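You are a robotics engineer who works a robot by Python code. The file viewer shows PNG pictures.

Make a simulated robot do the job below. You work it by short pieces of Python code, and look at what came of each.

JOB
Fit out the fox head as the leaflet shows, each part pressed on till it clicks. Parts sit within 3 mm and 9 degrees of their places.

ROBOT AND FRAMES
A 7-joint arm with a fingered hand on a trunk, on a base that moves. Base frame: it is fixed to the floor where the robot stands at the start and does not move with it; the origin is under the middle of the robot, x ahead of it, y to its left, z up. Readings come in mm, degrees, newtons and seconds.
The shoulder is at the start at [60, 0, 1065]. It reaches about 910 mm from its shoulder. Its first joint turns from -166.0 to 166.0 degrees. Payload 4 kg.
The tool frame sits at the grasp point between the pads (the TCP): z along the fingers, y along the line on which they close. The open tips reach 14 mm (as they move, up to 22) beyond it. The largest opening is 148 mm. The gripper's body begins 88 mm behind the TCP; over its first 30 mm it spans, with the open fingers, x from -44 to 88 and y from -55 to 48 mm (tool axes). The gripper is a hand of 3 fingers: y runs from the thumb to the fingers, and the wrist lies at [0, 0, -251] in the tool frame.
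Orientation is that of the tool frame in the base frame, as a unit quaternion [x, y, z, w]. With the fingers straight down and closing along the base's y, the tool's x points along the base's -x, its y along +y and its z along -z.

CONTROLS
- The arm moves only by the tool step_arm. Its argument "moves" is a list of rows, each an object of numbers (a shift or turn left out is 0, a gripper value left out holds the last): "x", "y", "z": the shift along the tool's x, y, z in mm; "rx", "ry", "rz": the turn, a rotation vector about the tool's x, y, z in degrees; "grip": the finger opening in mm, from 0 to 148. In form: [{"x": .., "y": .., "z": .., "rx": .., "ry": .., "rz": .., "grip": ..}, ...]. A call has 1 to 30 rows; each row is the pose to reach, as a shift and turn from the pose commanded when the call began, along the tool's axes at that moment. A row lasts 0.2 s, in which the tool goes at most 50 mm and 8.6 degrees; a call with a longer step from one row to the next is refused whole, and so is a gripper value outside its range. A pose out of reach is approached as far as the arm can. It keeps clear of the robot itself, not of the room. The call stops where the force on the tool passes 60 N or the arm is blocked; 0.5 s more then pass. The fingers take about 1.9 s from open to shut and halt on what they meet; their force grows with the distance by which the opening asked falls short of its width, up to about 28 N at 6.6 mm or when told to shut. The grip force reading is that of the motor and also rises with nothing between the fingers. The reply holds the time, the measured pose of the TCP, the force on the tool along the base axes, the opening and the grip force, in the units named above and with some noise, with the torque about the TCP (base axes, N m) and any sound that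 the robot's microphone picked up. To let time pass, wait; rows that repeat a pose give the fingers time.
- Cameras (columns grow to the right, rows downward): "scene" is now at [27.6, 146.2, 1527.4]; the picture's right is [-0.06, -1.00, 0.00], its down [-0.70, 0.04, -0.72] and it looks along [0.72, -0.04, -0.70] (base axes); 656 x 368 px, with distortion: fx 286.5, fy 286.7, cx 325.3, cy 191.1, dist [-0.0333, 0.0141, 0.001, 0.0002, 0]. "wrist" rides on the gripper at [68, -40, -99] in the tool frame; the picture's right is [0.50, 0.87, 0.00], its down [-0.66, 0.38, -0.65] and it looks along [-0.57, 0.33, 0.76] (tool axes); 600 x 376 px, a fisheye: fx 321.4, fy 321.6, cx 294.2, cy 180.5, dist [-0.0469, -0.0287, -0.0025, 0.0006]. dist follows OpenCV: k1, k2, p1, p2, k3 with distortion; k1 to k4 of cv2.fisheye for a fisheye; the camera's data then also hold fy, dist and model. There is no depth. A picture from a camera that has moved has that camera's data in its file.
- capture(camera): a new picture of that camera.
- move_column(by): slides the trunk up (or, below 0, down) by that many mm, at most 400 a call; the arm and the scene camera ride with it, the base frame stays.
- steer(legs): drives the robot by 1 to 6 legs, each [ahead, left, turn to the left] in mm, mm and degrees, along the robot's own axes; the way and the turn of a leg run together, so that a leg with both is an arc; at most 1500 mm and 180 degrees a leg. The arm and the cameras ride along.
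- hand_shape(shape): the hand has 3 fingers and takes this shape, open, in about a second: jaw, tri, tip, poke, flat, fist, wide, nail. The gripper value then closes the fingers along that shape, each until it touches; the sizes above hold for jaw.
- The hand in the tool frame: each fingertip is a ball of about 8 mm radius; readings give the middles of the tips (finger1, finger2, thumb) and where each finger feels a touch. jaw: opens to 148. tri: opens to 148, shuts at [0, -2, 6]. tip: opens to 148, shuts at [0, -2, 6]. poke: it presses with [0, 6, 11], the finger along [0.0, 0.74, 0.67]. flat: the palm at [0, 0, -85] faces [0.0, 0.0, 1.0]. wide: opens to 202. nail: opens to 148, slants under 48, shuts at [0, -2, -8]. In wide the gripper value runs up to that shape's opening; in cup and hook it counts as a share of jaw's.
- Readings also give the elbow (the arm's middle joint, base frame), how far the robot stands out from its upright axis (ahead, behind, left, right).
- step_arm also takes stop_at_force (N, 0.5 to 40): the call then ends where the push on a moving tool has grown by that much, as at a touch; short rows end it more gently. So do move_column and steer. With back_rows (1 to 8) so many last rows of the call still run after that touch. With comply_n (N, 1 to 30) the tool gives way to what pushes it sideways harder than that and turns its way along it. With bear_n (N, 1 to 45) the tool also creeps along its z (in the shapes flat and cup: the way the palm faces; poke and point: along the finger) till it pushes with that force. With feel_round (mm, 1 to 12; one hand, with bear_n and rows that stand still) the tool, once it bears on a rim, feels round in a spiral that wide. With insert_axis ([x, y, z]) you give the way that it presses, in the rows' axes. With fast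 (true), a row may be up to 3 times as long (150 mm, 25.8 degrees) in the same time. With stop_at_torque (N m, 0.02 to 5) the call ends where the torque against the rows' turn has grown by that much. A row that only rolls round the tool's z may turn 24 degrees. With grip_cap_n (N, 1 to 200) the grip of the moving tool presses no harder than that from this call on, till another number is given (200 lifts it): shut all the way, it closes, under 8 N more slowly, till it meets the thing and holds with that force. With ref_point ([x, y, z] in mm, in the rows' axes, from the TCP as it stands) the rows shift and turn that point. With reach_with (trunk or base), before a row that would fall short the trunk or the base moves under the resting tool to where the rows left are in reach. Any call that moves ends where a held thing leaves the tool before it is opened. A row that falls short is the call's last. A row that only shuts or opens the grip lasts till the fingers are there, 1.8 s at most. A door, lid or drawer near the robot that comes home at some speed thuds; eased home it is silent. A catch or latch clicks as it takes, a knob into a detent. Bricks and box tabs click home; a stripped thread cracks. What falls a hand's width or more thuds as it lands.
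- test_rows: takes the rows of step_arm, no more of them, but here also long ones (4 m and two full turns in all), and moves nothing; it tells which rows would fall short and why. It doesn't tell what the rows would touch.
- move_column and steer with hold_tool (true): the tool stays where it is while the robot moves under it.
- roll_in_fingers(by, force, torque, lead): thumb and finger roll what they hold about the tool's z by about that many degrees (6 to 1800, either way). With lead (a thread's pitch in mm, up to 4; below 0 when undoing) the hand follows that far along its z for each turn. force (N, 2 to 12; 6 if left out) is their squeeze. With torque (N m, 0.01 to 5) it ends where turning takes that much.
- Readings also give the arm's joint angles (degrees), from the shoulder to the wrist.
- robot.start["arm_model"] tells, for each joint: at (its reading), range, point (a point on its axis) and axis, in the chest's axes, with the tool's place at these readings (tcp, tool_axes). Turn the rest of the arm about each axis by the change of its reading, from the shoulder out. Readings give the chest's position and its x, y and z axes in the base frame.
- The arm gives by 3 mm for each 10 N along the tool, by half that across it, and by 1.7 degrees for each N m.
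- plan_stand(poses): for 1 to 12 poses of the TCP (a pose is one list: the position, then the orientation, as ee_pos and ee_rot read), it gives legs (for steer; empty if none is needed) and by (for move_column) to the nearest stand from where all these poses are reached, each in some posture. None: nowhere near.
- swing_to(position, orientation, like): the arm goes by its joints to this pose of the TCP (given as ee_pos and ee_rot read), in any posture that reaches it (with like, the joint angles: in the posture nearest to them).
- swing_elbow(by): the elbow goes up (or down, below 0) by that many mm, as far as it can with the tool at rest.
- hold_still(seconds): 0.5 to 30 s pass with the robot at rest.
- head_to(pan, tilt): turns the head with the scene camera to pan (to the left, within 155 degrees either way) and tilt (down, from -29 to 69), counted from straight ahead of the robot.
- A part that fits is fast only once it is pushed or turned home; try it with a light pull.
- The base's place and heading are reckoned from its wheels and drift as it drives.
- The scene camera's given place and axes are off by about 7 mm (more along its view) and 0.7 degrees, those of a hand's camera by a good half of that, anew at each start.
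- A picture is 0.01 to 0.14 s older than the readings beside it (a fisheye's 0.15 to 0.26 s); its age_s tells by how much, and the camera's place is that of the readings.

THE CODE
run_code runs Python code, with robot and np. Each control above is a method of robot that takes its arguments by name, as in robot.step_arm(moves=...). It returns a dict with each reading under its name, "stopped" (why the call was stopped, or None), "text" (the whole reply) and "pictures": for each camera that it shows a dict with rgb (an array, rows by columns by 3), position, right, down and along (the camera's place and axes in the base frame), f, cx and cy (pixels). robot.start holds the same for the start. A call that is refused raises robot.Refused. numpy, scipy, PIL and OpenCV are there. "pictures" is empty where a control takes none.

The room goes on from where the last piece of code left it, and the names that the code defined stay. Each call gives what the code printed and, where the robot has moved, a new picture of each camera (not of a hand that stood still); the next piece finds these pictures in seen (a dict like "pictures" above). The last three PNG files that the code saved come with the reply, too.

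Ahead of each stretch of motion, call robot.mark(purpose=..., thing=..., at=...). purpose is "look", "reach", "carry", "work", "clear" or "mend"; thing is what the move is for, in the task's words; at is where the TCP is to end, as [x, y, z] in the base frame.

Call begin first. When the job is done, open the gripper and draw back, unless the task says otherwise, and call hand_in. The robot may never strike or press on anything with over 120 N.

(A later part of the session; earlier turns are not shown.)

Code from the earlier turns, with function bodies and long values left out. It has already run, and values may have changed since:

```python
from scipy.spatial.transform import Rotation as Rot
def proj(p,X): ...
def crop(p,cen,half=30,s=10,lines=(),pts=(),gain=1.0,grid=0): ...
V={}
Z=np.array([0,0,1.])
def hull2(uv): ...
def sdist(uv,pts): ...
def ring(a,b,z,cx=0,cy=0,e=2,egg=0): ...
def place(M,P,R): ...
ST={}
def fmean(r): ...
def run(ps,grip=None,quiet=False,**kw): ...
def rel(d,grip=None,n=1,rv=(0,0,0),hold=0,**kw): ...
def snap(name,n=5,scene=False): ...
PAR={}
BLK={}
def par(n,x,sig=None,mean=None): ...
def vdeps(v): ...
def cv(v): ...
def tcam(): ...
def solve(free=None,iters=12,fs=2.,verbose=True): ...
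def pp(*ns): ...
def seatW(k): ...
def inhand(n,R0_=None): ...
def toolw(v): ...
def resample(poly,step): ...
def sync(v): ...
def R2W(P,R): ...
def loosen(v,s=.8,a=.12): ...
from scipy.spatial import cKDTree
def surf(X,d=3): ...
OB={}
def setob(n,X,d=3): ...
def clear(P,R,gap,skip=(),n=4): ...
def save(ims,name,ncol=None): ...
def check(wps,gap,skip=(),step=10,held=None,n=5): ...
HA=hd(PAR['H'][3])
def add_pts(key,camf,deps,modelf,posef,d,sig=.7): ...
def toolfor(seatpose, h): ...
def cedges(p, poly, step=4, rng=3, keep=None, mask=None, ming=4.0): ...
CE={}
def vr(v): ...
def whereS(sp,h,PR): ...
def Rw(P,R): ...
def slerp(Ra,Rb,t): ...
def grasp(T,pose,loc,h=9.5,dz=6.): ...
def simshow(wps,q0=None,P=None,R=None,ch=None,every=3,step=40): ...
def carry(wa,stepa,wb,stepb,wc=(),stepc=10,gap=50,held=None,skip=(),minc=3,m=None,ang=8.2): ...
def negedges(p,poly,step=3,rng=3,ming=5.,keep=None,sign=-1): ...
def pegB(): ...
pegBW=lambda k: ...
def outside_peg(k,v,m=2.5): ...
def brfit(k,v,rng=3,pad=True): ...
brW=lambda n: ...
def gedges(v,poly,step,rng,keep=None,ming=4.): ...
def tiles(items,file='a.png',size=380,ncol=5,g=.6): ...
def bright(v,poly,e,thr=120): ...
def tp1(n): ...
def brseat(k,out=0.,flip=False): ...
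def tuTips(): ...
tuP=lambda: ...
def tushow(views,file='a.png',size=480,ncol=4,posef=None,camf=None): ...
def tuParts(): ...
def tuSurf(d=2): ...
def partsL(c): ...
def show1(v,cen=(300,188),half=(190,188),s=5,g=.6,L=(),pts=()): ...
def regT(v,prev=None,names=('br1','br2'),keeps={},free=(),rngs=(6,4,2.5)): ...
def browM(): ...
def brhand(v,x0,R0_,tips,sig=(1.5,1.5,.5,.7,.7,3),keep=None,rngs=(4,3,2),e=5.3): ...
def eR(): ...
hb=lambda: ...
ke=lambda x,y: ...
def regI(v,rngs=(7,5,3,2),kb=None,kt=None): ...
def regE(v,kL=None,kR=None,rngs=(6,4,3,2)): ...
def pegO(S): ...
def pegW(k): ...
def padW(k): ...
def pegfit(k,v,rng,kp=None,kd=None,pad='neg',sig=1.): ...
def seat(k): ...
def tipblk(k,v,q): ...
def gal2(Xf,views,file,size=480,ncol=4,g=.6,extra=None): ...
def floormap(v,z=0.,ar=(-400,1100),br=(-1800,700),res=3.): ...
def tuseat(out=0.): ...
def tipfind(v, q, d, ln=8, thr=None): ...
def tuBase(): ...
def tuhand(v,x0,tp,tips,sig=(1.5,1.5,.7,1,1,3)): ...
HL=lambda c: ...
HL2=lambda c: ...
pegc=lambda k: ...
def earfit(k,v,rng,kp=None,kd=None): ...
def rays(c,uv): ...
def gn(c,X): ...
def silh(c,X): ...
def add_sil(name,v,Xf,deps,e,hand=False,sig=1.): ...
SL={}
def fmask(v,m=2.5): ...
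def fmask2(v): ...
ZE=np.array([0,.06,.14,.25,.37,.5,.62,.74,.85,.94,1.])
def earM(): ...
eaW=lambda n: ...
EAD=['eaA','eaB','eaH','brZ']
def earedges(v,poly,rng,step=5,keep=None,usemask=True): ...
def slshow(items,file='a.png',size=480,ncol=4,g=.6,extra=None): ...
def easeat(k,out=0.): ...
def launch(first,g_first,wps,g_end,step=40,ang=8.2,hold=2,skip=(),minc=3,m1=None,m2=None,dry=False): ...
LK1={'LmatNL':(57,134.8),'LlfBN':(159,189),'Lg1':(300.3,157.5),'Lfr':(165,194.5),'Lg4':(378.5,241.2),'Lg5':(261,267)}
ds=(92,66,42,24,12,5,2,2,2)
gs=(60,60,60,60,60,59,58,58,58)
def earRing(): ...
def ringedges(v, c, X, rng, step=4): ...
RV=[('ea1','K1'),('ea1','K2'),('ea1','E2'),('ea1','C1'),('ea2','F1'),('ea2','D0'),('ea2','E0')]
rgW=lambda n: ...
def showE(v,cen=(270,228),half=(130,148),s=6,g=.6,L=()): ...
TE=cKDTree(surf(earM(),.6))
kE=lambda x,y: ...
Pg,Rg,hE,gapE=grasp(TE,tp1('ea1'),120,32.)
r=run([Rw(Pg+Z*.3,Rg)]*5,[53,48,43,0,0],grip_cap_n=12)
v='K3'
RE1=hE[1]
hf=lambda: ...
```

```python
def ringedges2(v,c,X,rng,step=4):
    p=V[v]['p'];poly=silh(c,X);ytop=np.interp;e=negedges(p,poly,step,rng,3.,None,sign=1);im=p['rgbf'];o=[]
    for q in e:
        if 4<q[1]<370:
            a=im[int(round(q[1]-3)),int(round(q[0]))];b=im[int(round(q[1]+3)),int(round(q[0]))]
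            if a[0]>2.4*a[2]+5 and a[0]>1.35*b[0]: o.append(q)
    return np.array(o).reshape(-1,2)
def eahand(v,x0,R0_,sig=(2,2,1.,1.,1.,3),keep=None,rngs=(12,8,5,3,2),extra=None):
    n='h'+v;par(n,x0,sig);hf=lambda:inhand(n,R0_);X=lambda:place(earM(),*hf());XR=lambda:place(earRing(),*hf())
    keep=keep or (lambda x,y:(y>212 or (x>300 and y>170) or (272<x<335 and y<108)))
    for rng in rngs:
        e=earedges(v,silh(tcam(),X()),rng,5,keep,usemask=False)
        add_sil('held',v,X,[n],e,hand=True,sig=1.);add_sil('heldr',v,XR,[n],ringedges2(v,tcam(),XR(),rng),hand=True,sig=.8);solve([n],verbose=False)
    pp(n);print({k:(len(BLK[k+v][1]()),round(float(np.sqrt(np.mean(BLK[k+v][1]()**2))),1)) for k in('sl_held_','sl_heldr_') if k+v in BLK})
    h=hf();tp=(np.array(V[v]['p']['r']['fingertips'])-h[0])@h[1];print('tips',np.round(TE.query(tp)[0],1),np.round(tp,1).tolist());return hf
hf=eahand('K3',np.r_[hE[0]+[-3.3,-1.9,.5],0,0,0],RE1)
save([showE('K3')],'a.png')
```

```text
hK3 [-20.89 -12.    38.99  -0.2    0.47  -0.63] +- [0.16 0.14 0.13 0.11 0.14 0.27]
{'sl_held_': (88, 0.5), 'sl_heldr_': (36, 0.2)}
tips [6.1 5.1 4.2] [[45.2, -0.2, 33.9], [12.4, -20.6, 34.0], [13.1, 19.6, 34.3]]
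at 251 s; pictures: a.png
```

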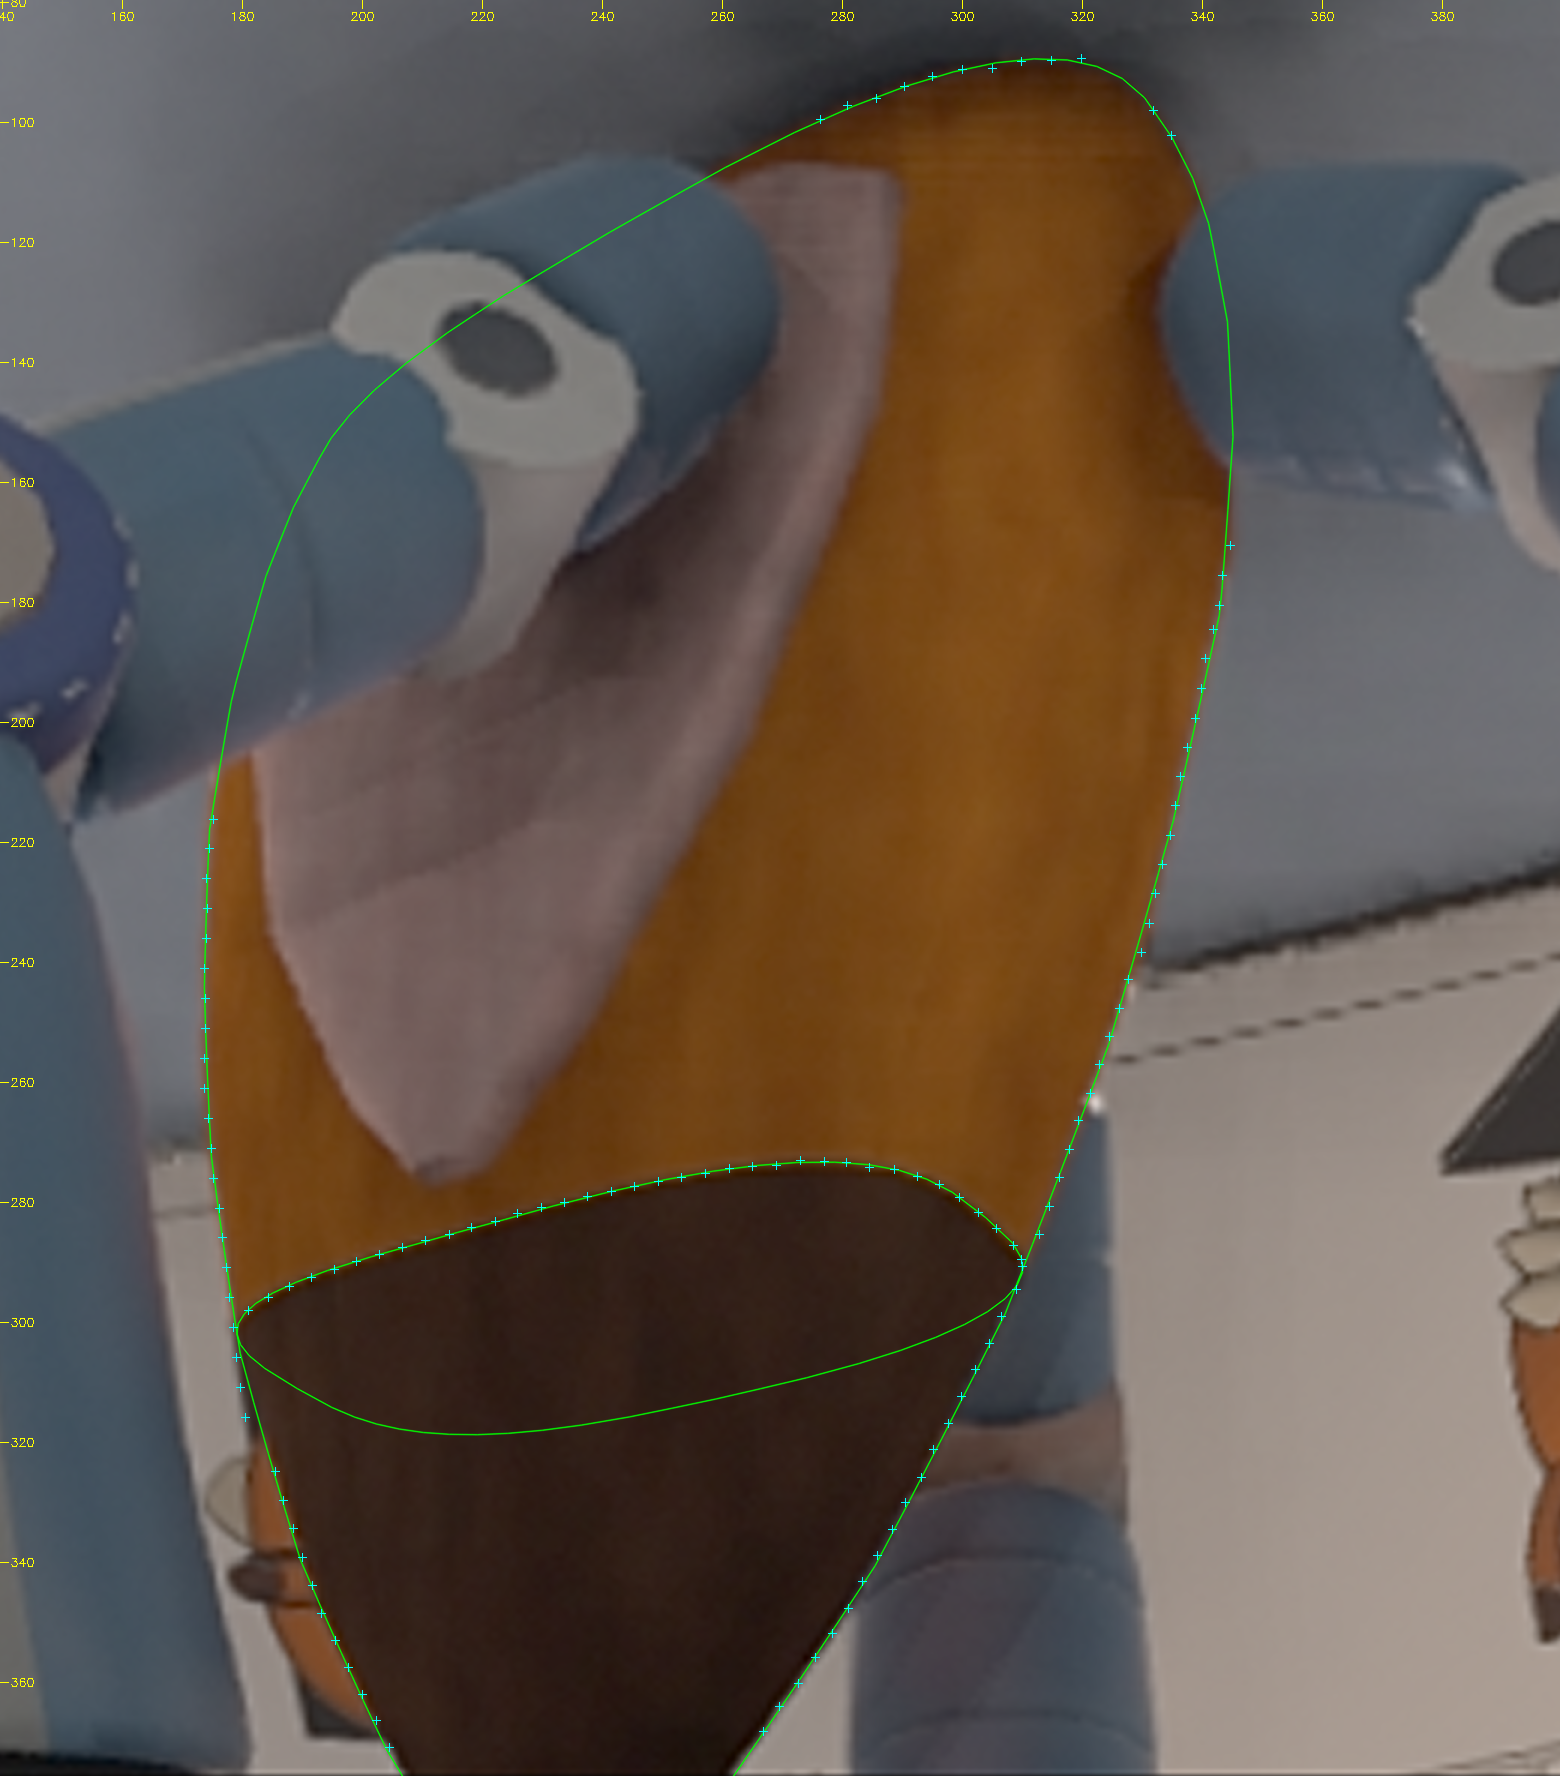

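```python
h=hf();Pi,Ri=toolfor(easeat('earL'),h);Rs=seatW('earL')[1];N=Rs[:,2];LX=Rs[:,0]
Pn,Rn=R2W(ST['P'],ST['R']);OBe1=OB.pop('ea1');held=place(surf(earM(),5),*h)
Pp=Pi+N*48
wb=[(Pn+Z*130,Rn),(np.array([712,365,1105.]),slerp(Rn,Ri,.2)),(np.array([750,205,1175.]),slerp(Rn,Ri,.65)),(Pp+N*25-HA*25+LX*15,Ri),(Pp,Ri)]
check([Rw(*x) for x in wb],34,held=held,n=8);q=simshow([Rw(*x) for x in wb+[(Pi,Ri)]])
```

```text
65 [(33.8, 'mat', 'th0', 0), (34.3, 'Hpeg_earL', 'held', 64), (47.7, 'Hskull', 'held', 64), (48.0, 'Hpad_earL', 'held', 64), (53.5, 'Hleaflet', 'held', 51), (58.1, 'HtuftOn', 'held', 64), (60.5, 'peg_earL', 'th0', 64), (64.9, 'leaflet', 'f21', 0)]
    0 [723. 405. 885.] [-52.  62. -39.  76.  41.  57.  67.] [ 450.  313. 1289.] 
    3 [ 720.  398. 1000.] [-54.  52. -44.  74.  35.  69.  67.] [ 430.  291. 1342.] 
    6 [ 712.  360. 1101.] [-52.  45. -46.  67.  26.  85.  54.] [ 425.  265. 1375.] 
    9 [ 730.  278. 1144.] [-47.  42. -47.  65.  16.  92.  27.] [ 438.  241. 1387.] 
    12 [ 759.  190. 1171.] [-42.  40. -47.  66.   6.  91.  -1.] [ 448.  218. 1397.] 
    15 [ 816.   94. 1160.] [-33.  42. -46.  67.  -0.  81. -28.] [ 477.  196. 1389.] 
    18 [ 862.   25. 1102.] [-24.  48. -45.  66.   2.  70. -38.] [ 520.  178. 1358.]
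at 251 s; pictures: none, as the robot has not moved
```

```python
r=carry([(Pn+Z*2,Rn),(Pn+Z*20,Rn)],7,wb,40,gap=34,held=held,minc=3,m=dict(purpose='carry',thing='ear',at=Rw(Pi,Ri)[0].tolist()))
v='K4';snap(v,5,True);loosen(v,3,.35)
HL3=lambda c:[silh(c,X) for X in (pegW('earL'),padW('earL'),pegW('earR'),padW('earR'),place(tuBase(),*tuseat(1)),place(browM(),*brseat('brL')))]
save([showE(v,(300,150),(260,150),3.7,g=.8,L=HL3(cv(v))+[silh(tcam(),place(earM(),*hf()))])],'a.png')
```

```text
65 [(33.8, 'mat', 'th0', 0), (34.3, 'Hpeg_earL', 'held', 64), (47.7, 'Hskull', 'held', 64), (48.0, 'Hpad_earL', 'held', 64), (53.5, 'Hleaflet', 'held', 51), (58.1, 'HtuftOn', 'held', 64)]
22 end [-25.  47. -45.  61.   1.  78. -38.] [ 513.  179. 1365.]
every row is in reach
{'stopped': None, 'ee_pos': [858.3, 46.0, 1140.4], 'ee_rot': [0.417, 0.871, -0.213, 0.149], 'ft_force': [-1.1, -1.3, -0.4], 'ft_torque': [0.03, -0.02, 0.03], 'finger_gap': 31.6, 'gripper_force': 8.5, 'joint angles': [-21.9, 45.2, -38.3, 60.4, -3.9, 77.5, -35.5], 'elbow': [511.1, 166.6, 1366.7]}
['mean force: [0.6, -0.29, -0.41]', 'touch: [[12.5, 7.2, 6.3], [-16.3, 5.3, 5.9], [-1.9, -18.8, 5.6]]', "joints allow a turn about the tool's z of: [230.0, -150.0]"]
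err [-0.44 -2.2  -2.91] [0.3  0.11 0.27] tips [[18.2, 9.7, 4.6], [-20.2, 11.0, 5.1], [-0.1, -22.8, 4.6]]
[[12.5, 7.2, 6.3], [-16.3, 5.3, 5.9], [-1.9, -18.8, 5.6]]
elbow [ 513.77  166.39 1368.95] [(159, 'leaflet', 'upper'), (227, 'leaflet', 'fore')]
at 255 s; pictures: scene, wrist, a.png
```

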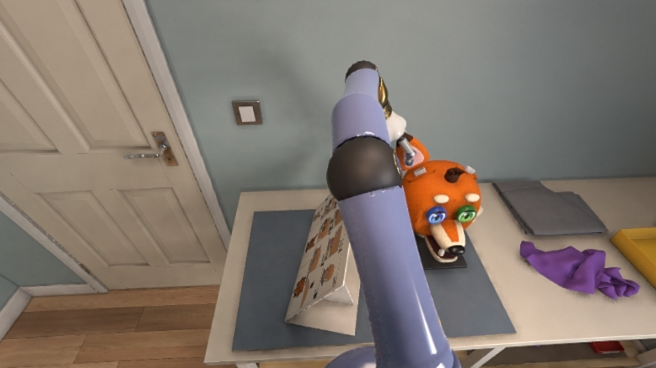

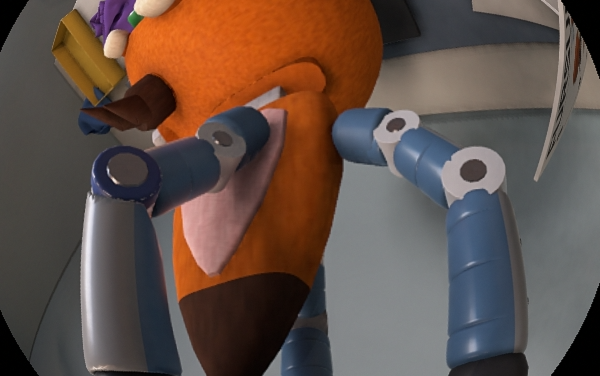

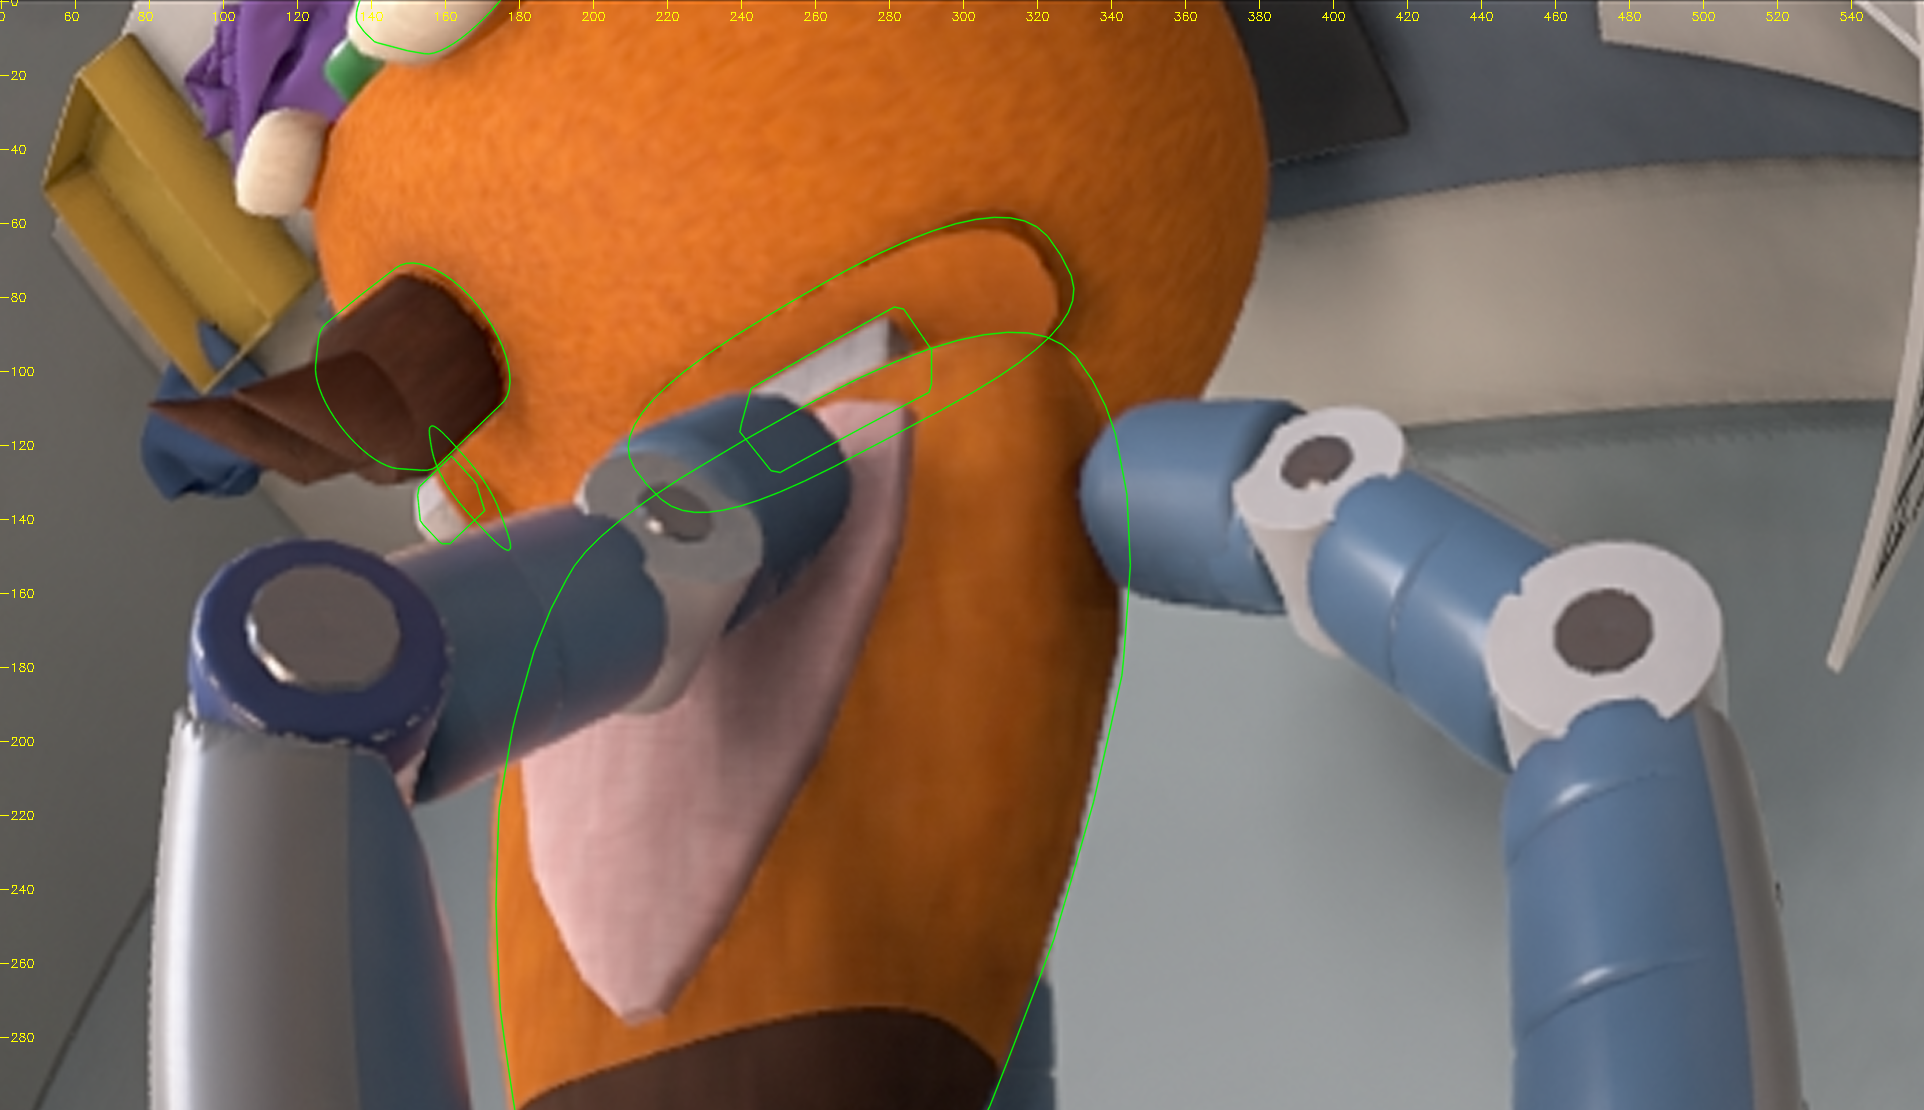

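```python
par('tuF',[.2,0,1.],[.3,.3,.3])
def tuOn(): P,R=seatW('tuft');return P+R@PAR['tuF'],R
par('brF',[0,0,.3,0,0,.7],.4)
def brOn(k): P,R=seatW(k);return P+R@(PAR['brF'][:3] if k=='brR' else PAR['brF'][3:]),R
add_pts('tuT_K4',lambda:cv('K4'),vdeps('K4')+['tuF'],tuTips,tuOn,{1:(80,109)},1.)
BLK['tmp']=(vdeps(v),lambda:sdist(proj(cv('K4'),padW('earL')),np.array([(307,61.5),(325.5,81),(285,67.5),(319,66)])))
solve(['vK4'],verbose=False);del BLK['tmp']
print(proj(cv(v),place(tuTips(),*tuOn())),proj(cv(v),PAR['LlfTF'][None]))
def regEar(v,k,kpad,kpeg,ktu,kbr,rngs=(4,3,2),free=()):
    for rng in rngs:
        earfit(k,v,rng,kpeg,kpad)
        if ktu: add_sil('tuft',v,lambda:place(tuBase(),*tuOn()),['tuF'],gedges(v,silh(cv(v),place(tuBase(),*tuOn())),3,rng,ktu))
        for b,kk in kbr.items(): add_sil(b,v,(lambda b=b:place(browM(),*brOn(b))),['brF'],cedges(V[v]['p'],silh(cv(v),place(browM(),*brOn(b))),3,rng,kk,None,6.),sig=1.3)
        solve(['v'+v]+list(free),verbose=False)
    pp('v'+v,*free);vr(v)
regEar(v,'earL',lambda x,y:y<88 and x>280,lambda x,y:x>250 and y<.0*x+103-(x-250)*.25 and x<286,lambda x,y:y<108 and x>134,{'brL':None,'brR':lambda x,y:x<122},free=['tuF','brF'])
hf=eahand(v,PAR['hK3'],RE1,sig=(1,1,.7,.7,.7,1.5),keep=lambda x,y:(y>212 or (x>300 and y>170) or (296<x<335 and y<108) or (265<x<284 and y<108)),rngs=(4,3,2))
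save([showE(v,(225,75),(150,75),6.3,g=.8,L=[]),showE(v,(225,270),(150,105),6.3)],'a.png',1)
whereS(easeat('earL'),hf(),toolw(v))
```

```text
[[103.31 105.2 ]
 [ 79.86 109.35]
 [ 93.63 114.66]] [[537.52 179.38]]
vK4 [ 1.91 -1.11 -3.1  -0.04  0.16 -0.11] +- [0.93 0.89 0.81 0.28 0.25 0.15]
tuF [-0.1  -0.02  0.91] +- [0.23 0.28 0.25]
brF [0.06 0.21 0.53 0.01 0.09 0.82] +- [0.39 0.34 0.34 0.37 0.31 0.32]
{'tuT_K4': 0.8, 'ce_earL_K4': 0.4, 'ce_earLpad_K4': 0.1, 'sl_tuft_K4': 0.5, 'sl_brL_K4': 0.4, 'sl_brR_K4': 0.3}
hK4 [-21.88 -12.74  38.91   0.12  -0.34  -0.85] +- [0.17 0.14 0.13 0.11 0.13 0.27]
{'sl_held_': (86, 0.4), 'sl_heldr_': (36, 0.3)}
tips [6.8 4.5 4. ] [[45.7, -0.1, 34.6], [12.8, -19.9, 33.9], [13.9, 19.4, 34.4]]
part in seat frame [ 2.01  1.92 46.12] rot [-0.27  0.53  0.66]
at 255 s; pictures: a.png
```

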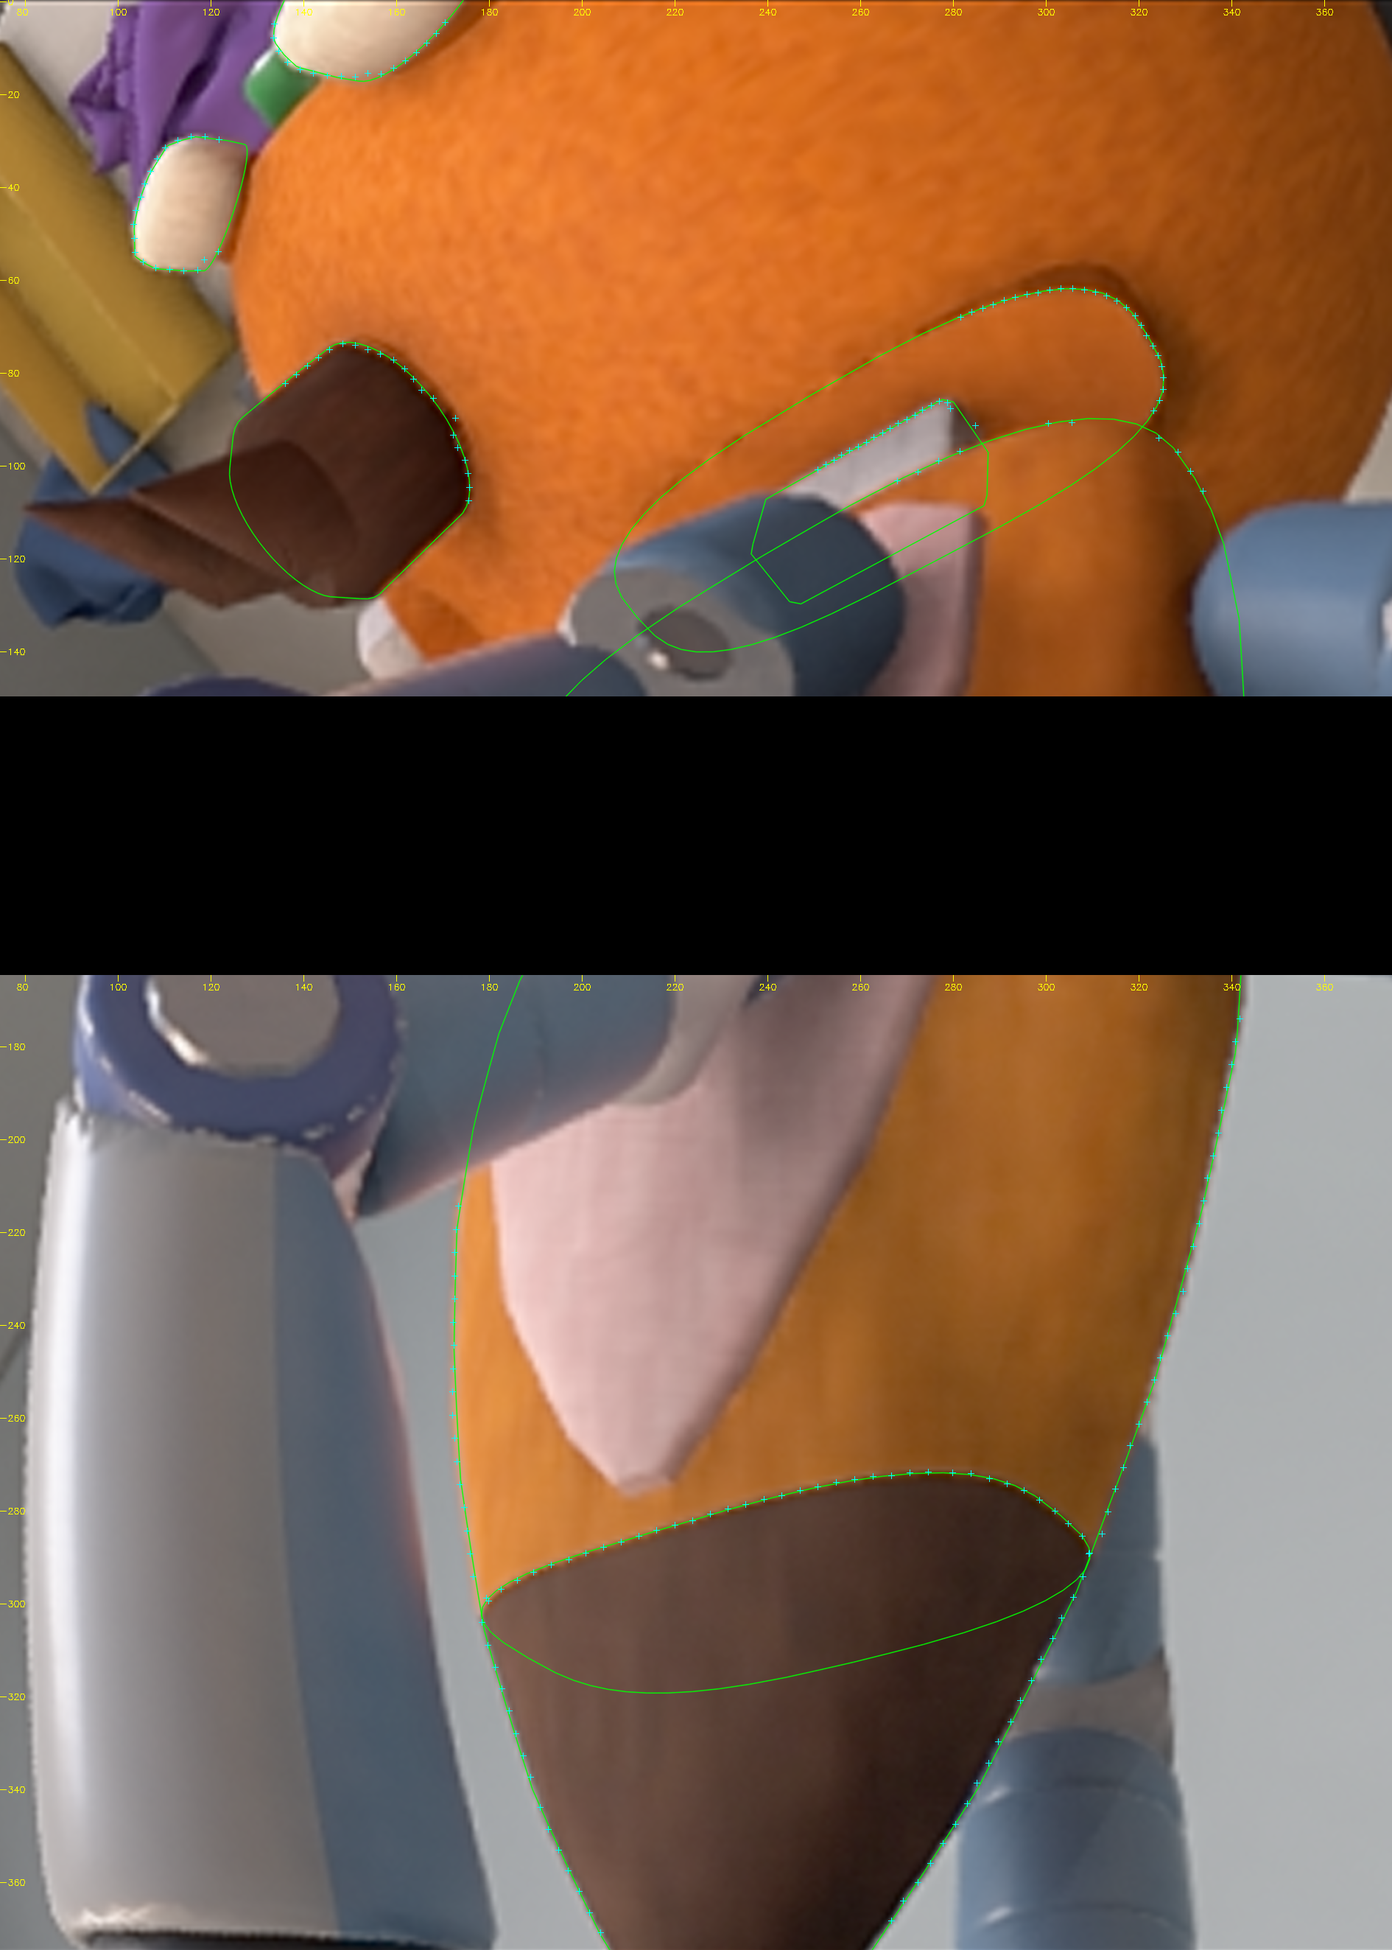

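```python
he=hf;sync(v);Pi,Ri=toolfor(easeat('earL'),he())
r=run([Rw(Pi+N*d,Ri) for d in(37,29,23,19.5,18.5,18.5,18.5)])
v='K5';snap(v,5);loosen(v,2.5,.3);PAR['v'+v][:]=PAR['vK4']
save([showE(v,(225,80),(150,80),6.3,g=.8,L=HL3(cv(v))+[silh(tcam(),place(earM(),*he()))])],'a.png')
```

```text
{'stopped': None, 'ee_pos': [862.2, 31.9, 1117.2], 'ee_rot': [0.424, 0.869, -0.21, 0.145], 'ft_force': [-1.2, -0.6, -0.2], 'ft_torque': [0.01, 0.0, 0.03], 'finger_gap': 31.6, 'gripper_force': 8.4, 'joint angles': [-20.1, 46.5, -37.7, 61.8, -3.1, 74.7, -35.4], 'elbow': [519.8, 160.4, 1363.3]}
['mean force: [0.43, 0.58, -0.74]', 'touch: [[14.6, 6.3, 6.2], [-16.7, 5.1, 6.5], [-2.9, -18.4, 5.7]]', "joints allow a turn about the tool's z of: [230.0, -150.0]"]
err [ 1.72 -1.79  0.32] [-0.07 -0.04 -0.34] tips [[18.2, 9.7, 4.6], [-20.2, 11.0, 5.1], [0.2, -22.9, 5.7]]
at 257 s; pictures: scene, wrist, a.png
```

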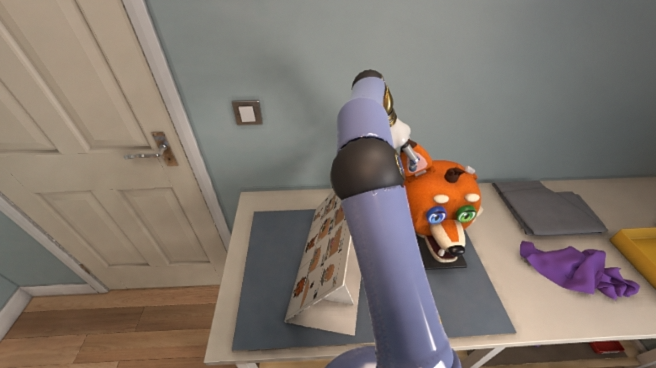

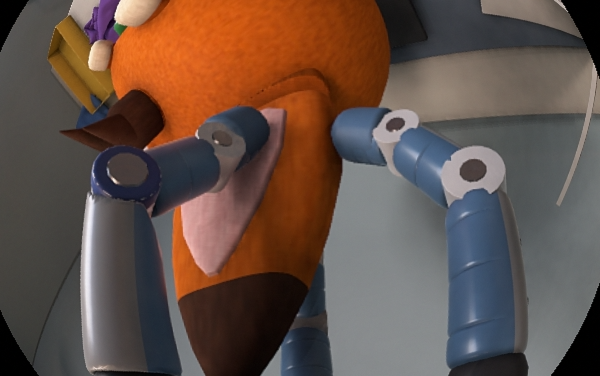

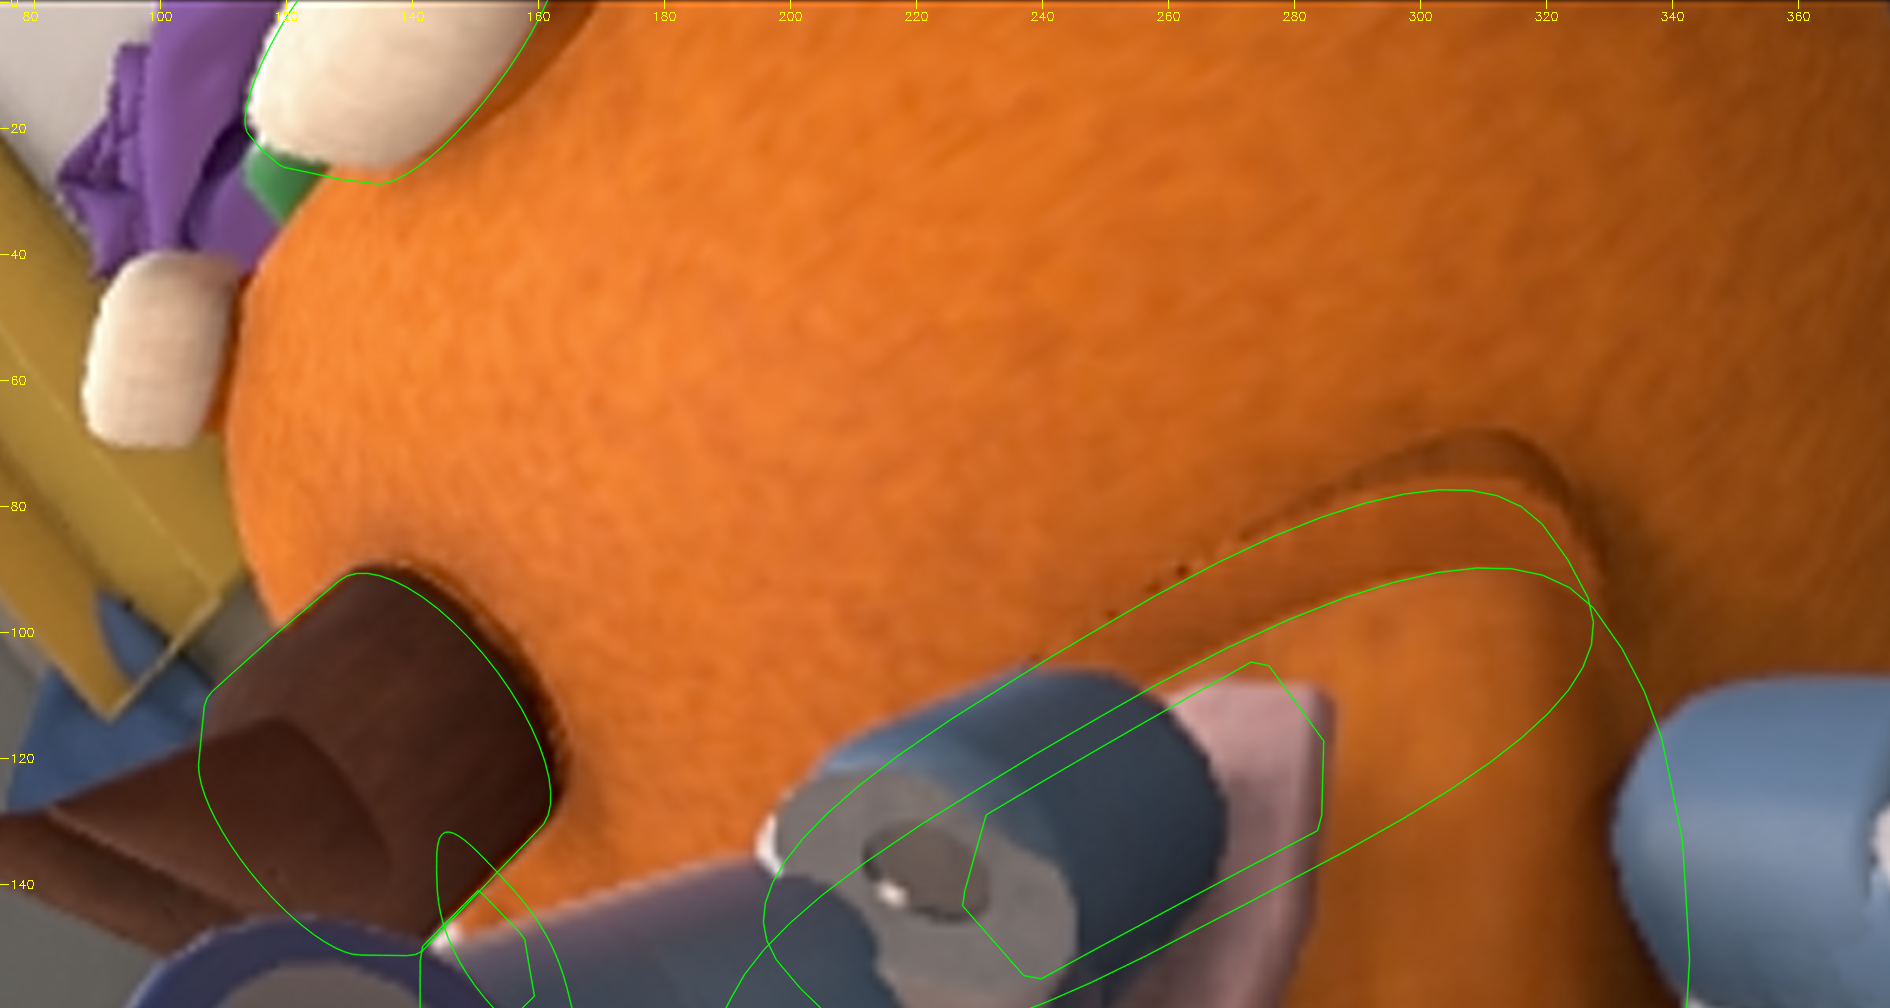

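```python
add_pts('tuT_K5',lambda:cv('K5'),vdeps('K5')+['tuF'],tuTips,tuOn,{0:(82.5,128)},1.)
regEar(v,'earL',lambda x,y:y<90 and x>278,False,lambda x,y:y<125 and x>116 and (x<135 or y>118),{'brL':None,'brR':lambda x,y:x<106},rngs=(3,2,2))
hf=eahand(v,PAR['hK4'],RE1,sig=(.4,.4,.3,.3,.3,.6),keep=lambda x,y:(y>212 or (x>300 and y>170)),rngs=(3,2))
save([showE(v,(225,80),(150,80),6.3,g=.8)],'a.png')
whereS(easeat('earL'),hf(),toolw(v));whereS(easeat('earL'),he(),toolw(v))
```

```text
vK5 [ 1.02 -0.02 -2.42 -0.04 -0.   -0.01] +- [0.62 0.62 0.62 0.23 0.19 0.11]
{'tuT_K5': 0.3, 'ce_earLpad_K5': 0.3, 'sl_tuft_K5': 0.3, 'sl_brL_K5': 0.2, 'sl_brR_K5': 0.2}
hK5 [-22.03 -12.85  39.04  -0.01  -0.24  -0.99] +- [0.3  0.18 0.12 0.11 0.16 0.27]
{'sl_held_': (75, 0.3), 'sl_heldr_': (36, 0.2)}
tips [7.  4.6 4.1] [[46.0, -0.3, 34.6], [13.0, -20.0, 33.9], [14.4, 19.5, 33.4]]
part in seat frame [ 0.57  0.25 19.95] rot [-0.02 -0.08 -0.  ]
part in seat frame [ 0.75  0.23 20.07] rot [ 0.05  0.06 -0.14]
at 257 s; pictures: a.png
```

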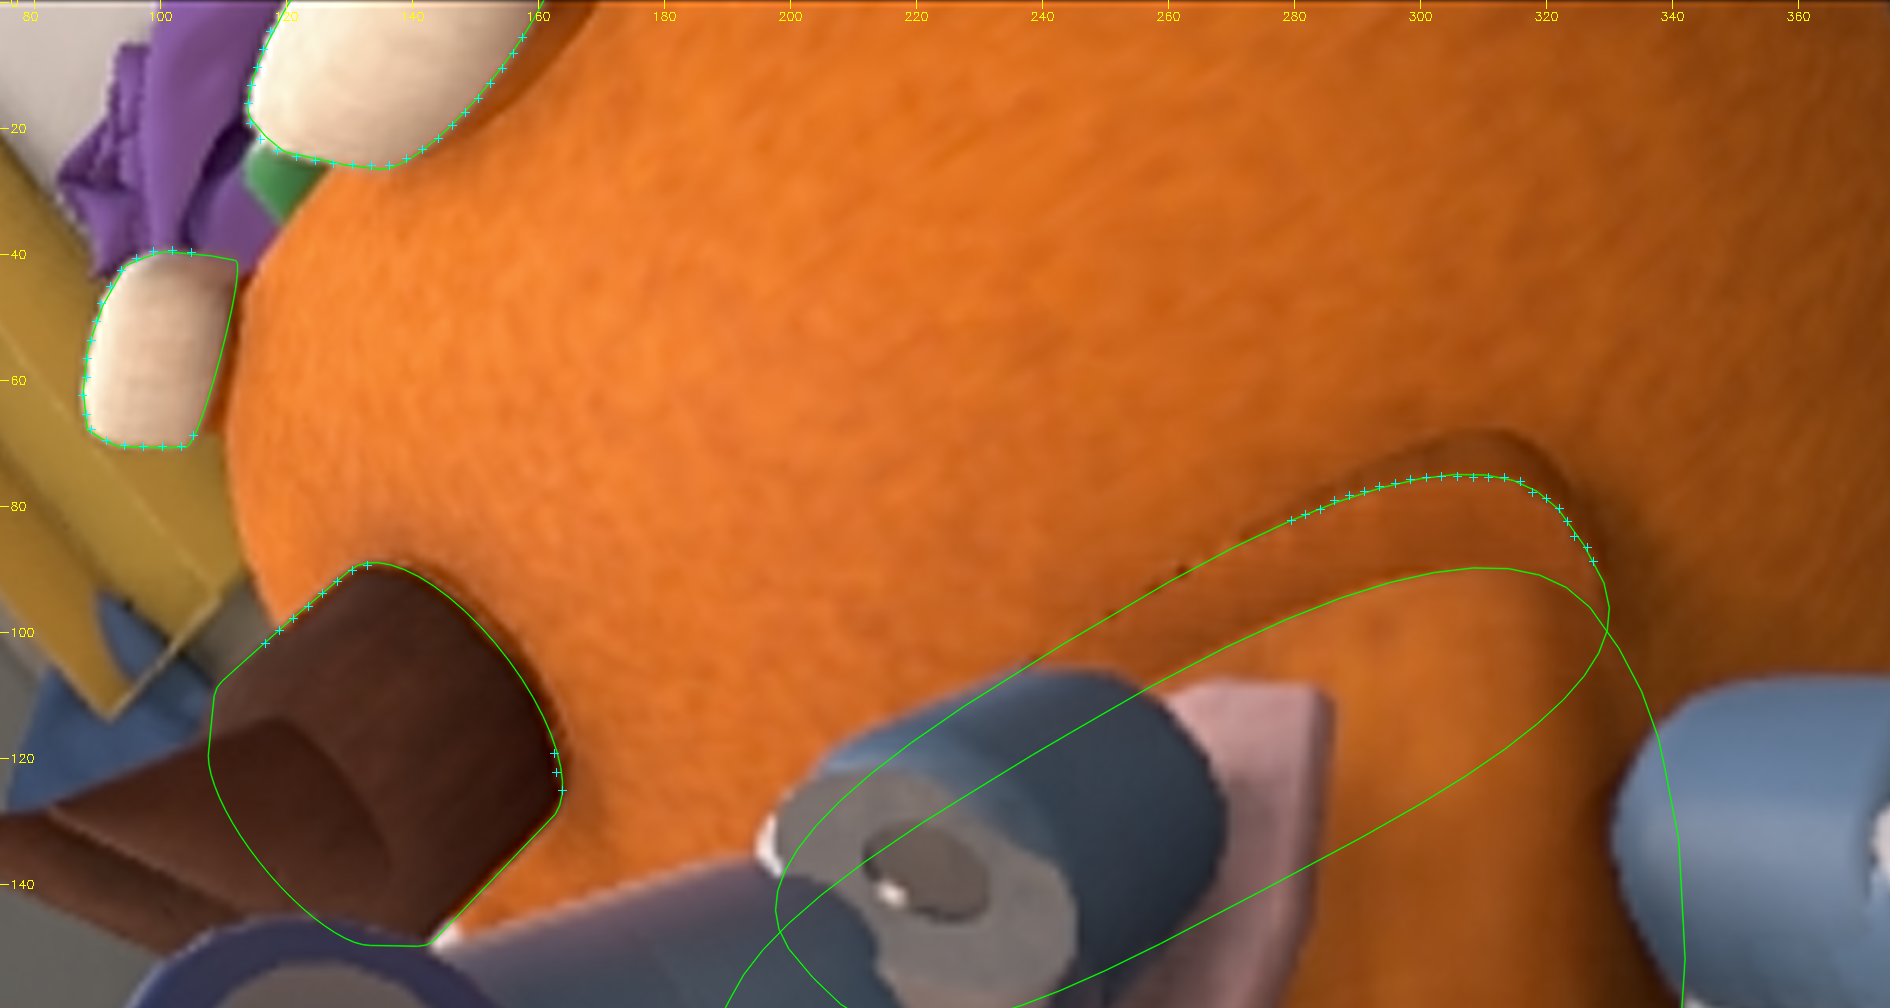

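```python
he=hf;sync(v);Pi,Ri=toolfor(easeat('earL'),he())
robot.mark(purpose='work',thing='ear',at=Rw(Pi,Ri)[0].tolist())
r=run([Rw(Pi+N*d,Ri) for d in (17.5,15.3,13.5,11.7,9.5,7,4.7,2.7,1,-.4,-1.6,-2.6,-3.5)],stop_at_force=9)
print(Rs.T@fmean(r))
snap('K6',3)
```

```text
{'stopped': None, 'ee_pos': [865.0, 21.3, 1101.7], 'ee_rot': [0.424, 0.869, -0.21, 0.145], 'ft_force': [-0.7, 3.6, 6.9], 'ft_torque': [-0.04, 0.04, -0.02], 'finger_gap': 32.8, 'gripper_force': 12.6, 'joint angles': [-19.3, 47.3, -37.4, 63.8, -3.0, 71.6, -35.4], 'elbow': [524.5, 156.6, 1357.0]}
['touch: [[13.8, 5.8, 5.0], [-16.4, 5.3, 6.0], [-2.5, -20.0, 6.2]]', "joints allow a turn about the tool's z of: [230.0, -150.0]", 'heard: snap']
err [ 2.28 -2.05  2.69] [-0.   -0.1  -0.21] tips [[16.8, 10.3, 5.3], [-20.2, 11.0, 5.1], [0.3, -24.0, 4.9]]
[-0.27  0.12  7.81]
at 260 s; pictures: scene, wrist
```

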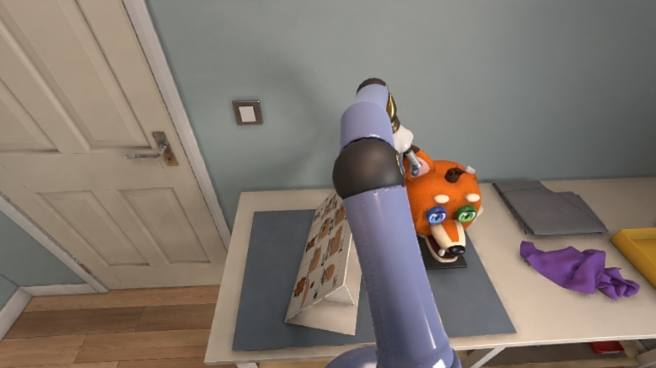

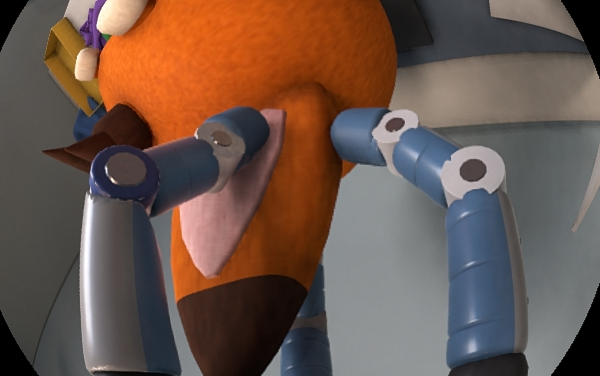

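```python
r=rel(N*5.7,n=3,hold=3,quiet=True);F=fmean(r);print(F,Rs.T@F,[l for l in r['text'].split('\n') if 'heard' in l or 'mean' in l])
snap('K7',3)
for v in('K6','K7'):
    loosen(v,2.5,.3);PAR['v'+v][:]=PAR['vK5']
    regEar(v,'earL',False,False,lambda x,y:y<116 and 102<x<122,{'brL':None,'brR':lambda x,y:x<93},rngs=(5,3,2))
    hh=eahand(v,PAR['hK5'],RE1,sig=(.8,.8,1,.6,.6,1),keep=lambda x,y:(y>212 or (x>300 and y>180)),rngs=(4,3,2));whereS(easeat('earL'),hh(),toolw(v))
save([showE('K7',(200,85),(170,85),5.5,g=.8,L=[silh(cv('K7'),padW('earL'))])],'a.png')
```

```text
[-1.07 -0.08 -3.31] [ 1.73  1.07 -2.82] ['mean force: [-1.07, -0.08, -3.31]']
vK6 [ 1.69 -2.01 -2.65 -0.1   0.17 -0.19] +- [0.75 0.82 1.01 0.25 0.18 0.24]
{'sl_tuft_K6': 0.8, 'sl_brL_K6': 0.2, 'sl_brR_K6': 0.3}
hK6 [-22.28 -13.16  38.33   0.08  -0.26  -0.45] +- [0.57 0.28 0.15 0.16 0.28 0.36]
{'sl_held_': (75, 0.4), 'sl_heldr_': (36, 0.2)}
tips [6.3 4.6 5.1] [[45.4, -1.2, 33.2], [13.6, -20.0, 33.3], [14.1, 20.5, 33.5]]
part in seat frame [-0.47 -0.23 -0.78] rot [-0.    0.13 -0.52]
vK7 [ 1.15 -2.12 -1.74 -0.13  0.19 -0.18] +- [0.75 0.83 1.02 0.25 0.18 0.24]
{'sl_tuft_K7': 0.6, 'sl_brL_K7': 0.2, 'sl_brR_K7': 0.3}
hK7 [-22.28 -13.12  38.94  -0.03  -0.43  -0.61] +- [0.57 0.28 0.15 0.16 0.29 0.36]
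{'sl_held_': (74, 0.4), 'sl_heldr_': (36, 0.2)}
tips [6.3 4.8 5. ] [[45.3, -1.4, 33.9], [14.7, -20.2, 34.2], [14.1, 20.4, 34.2]]
part in seat frame [-0.45 -0.24 -0.76] rot [-0.03  0.11 -0.41]
at 261 s; pictures: scene, wrist, a.png
```

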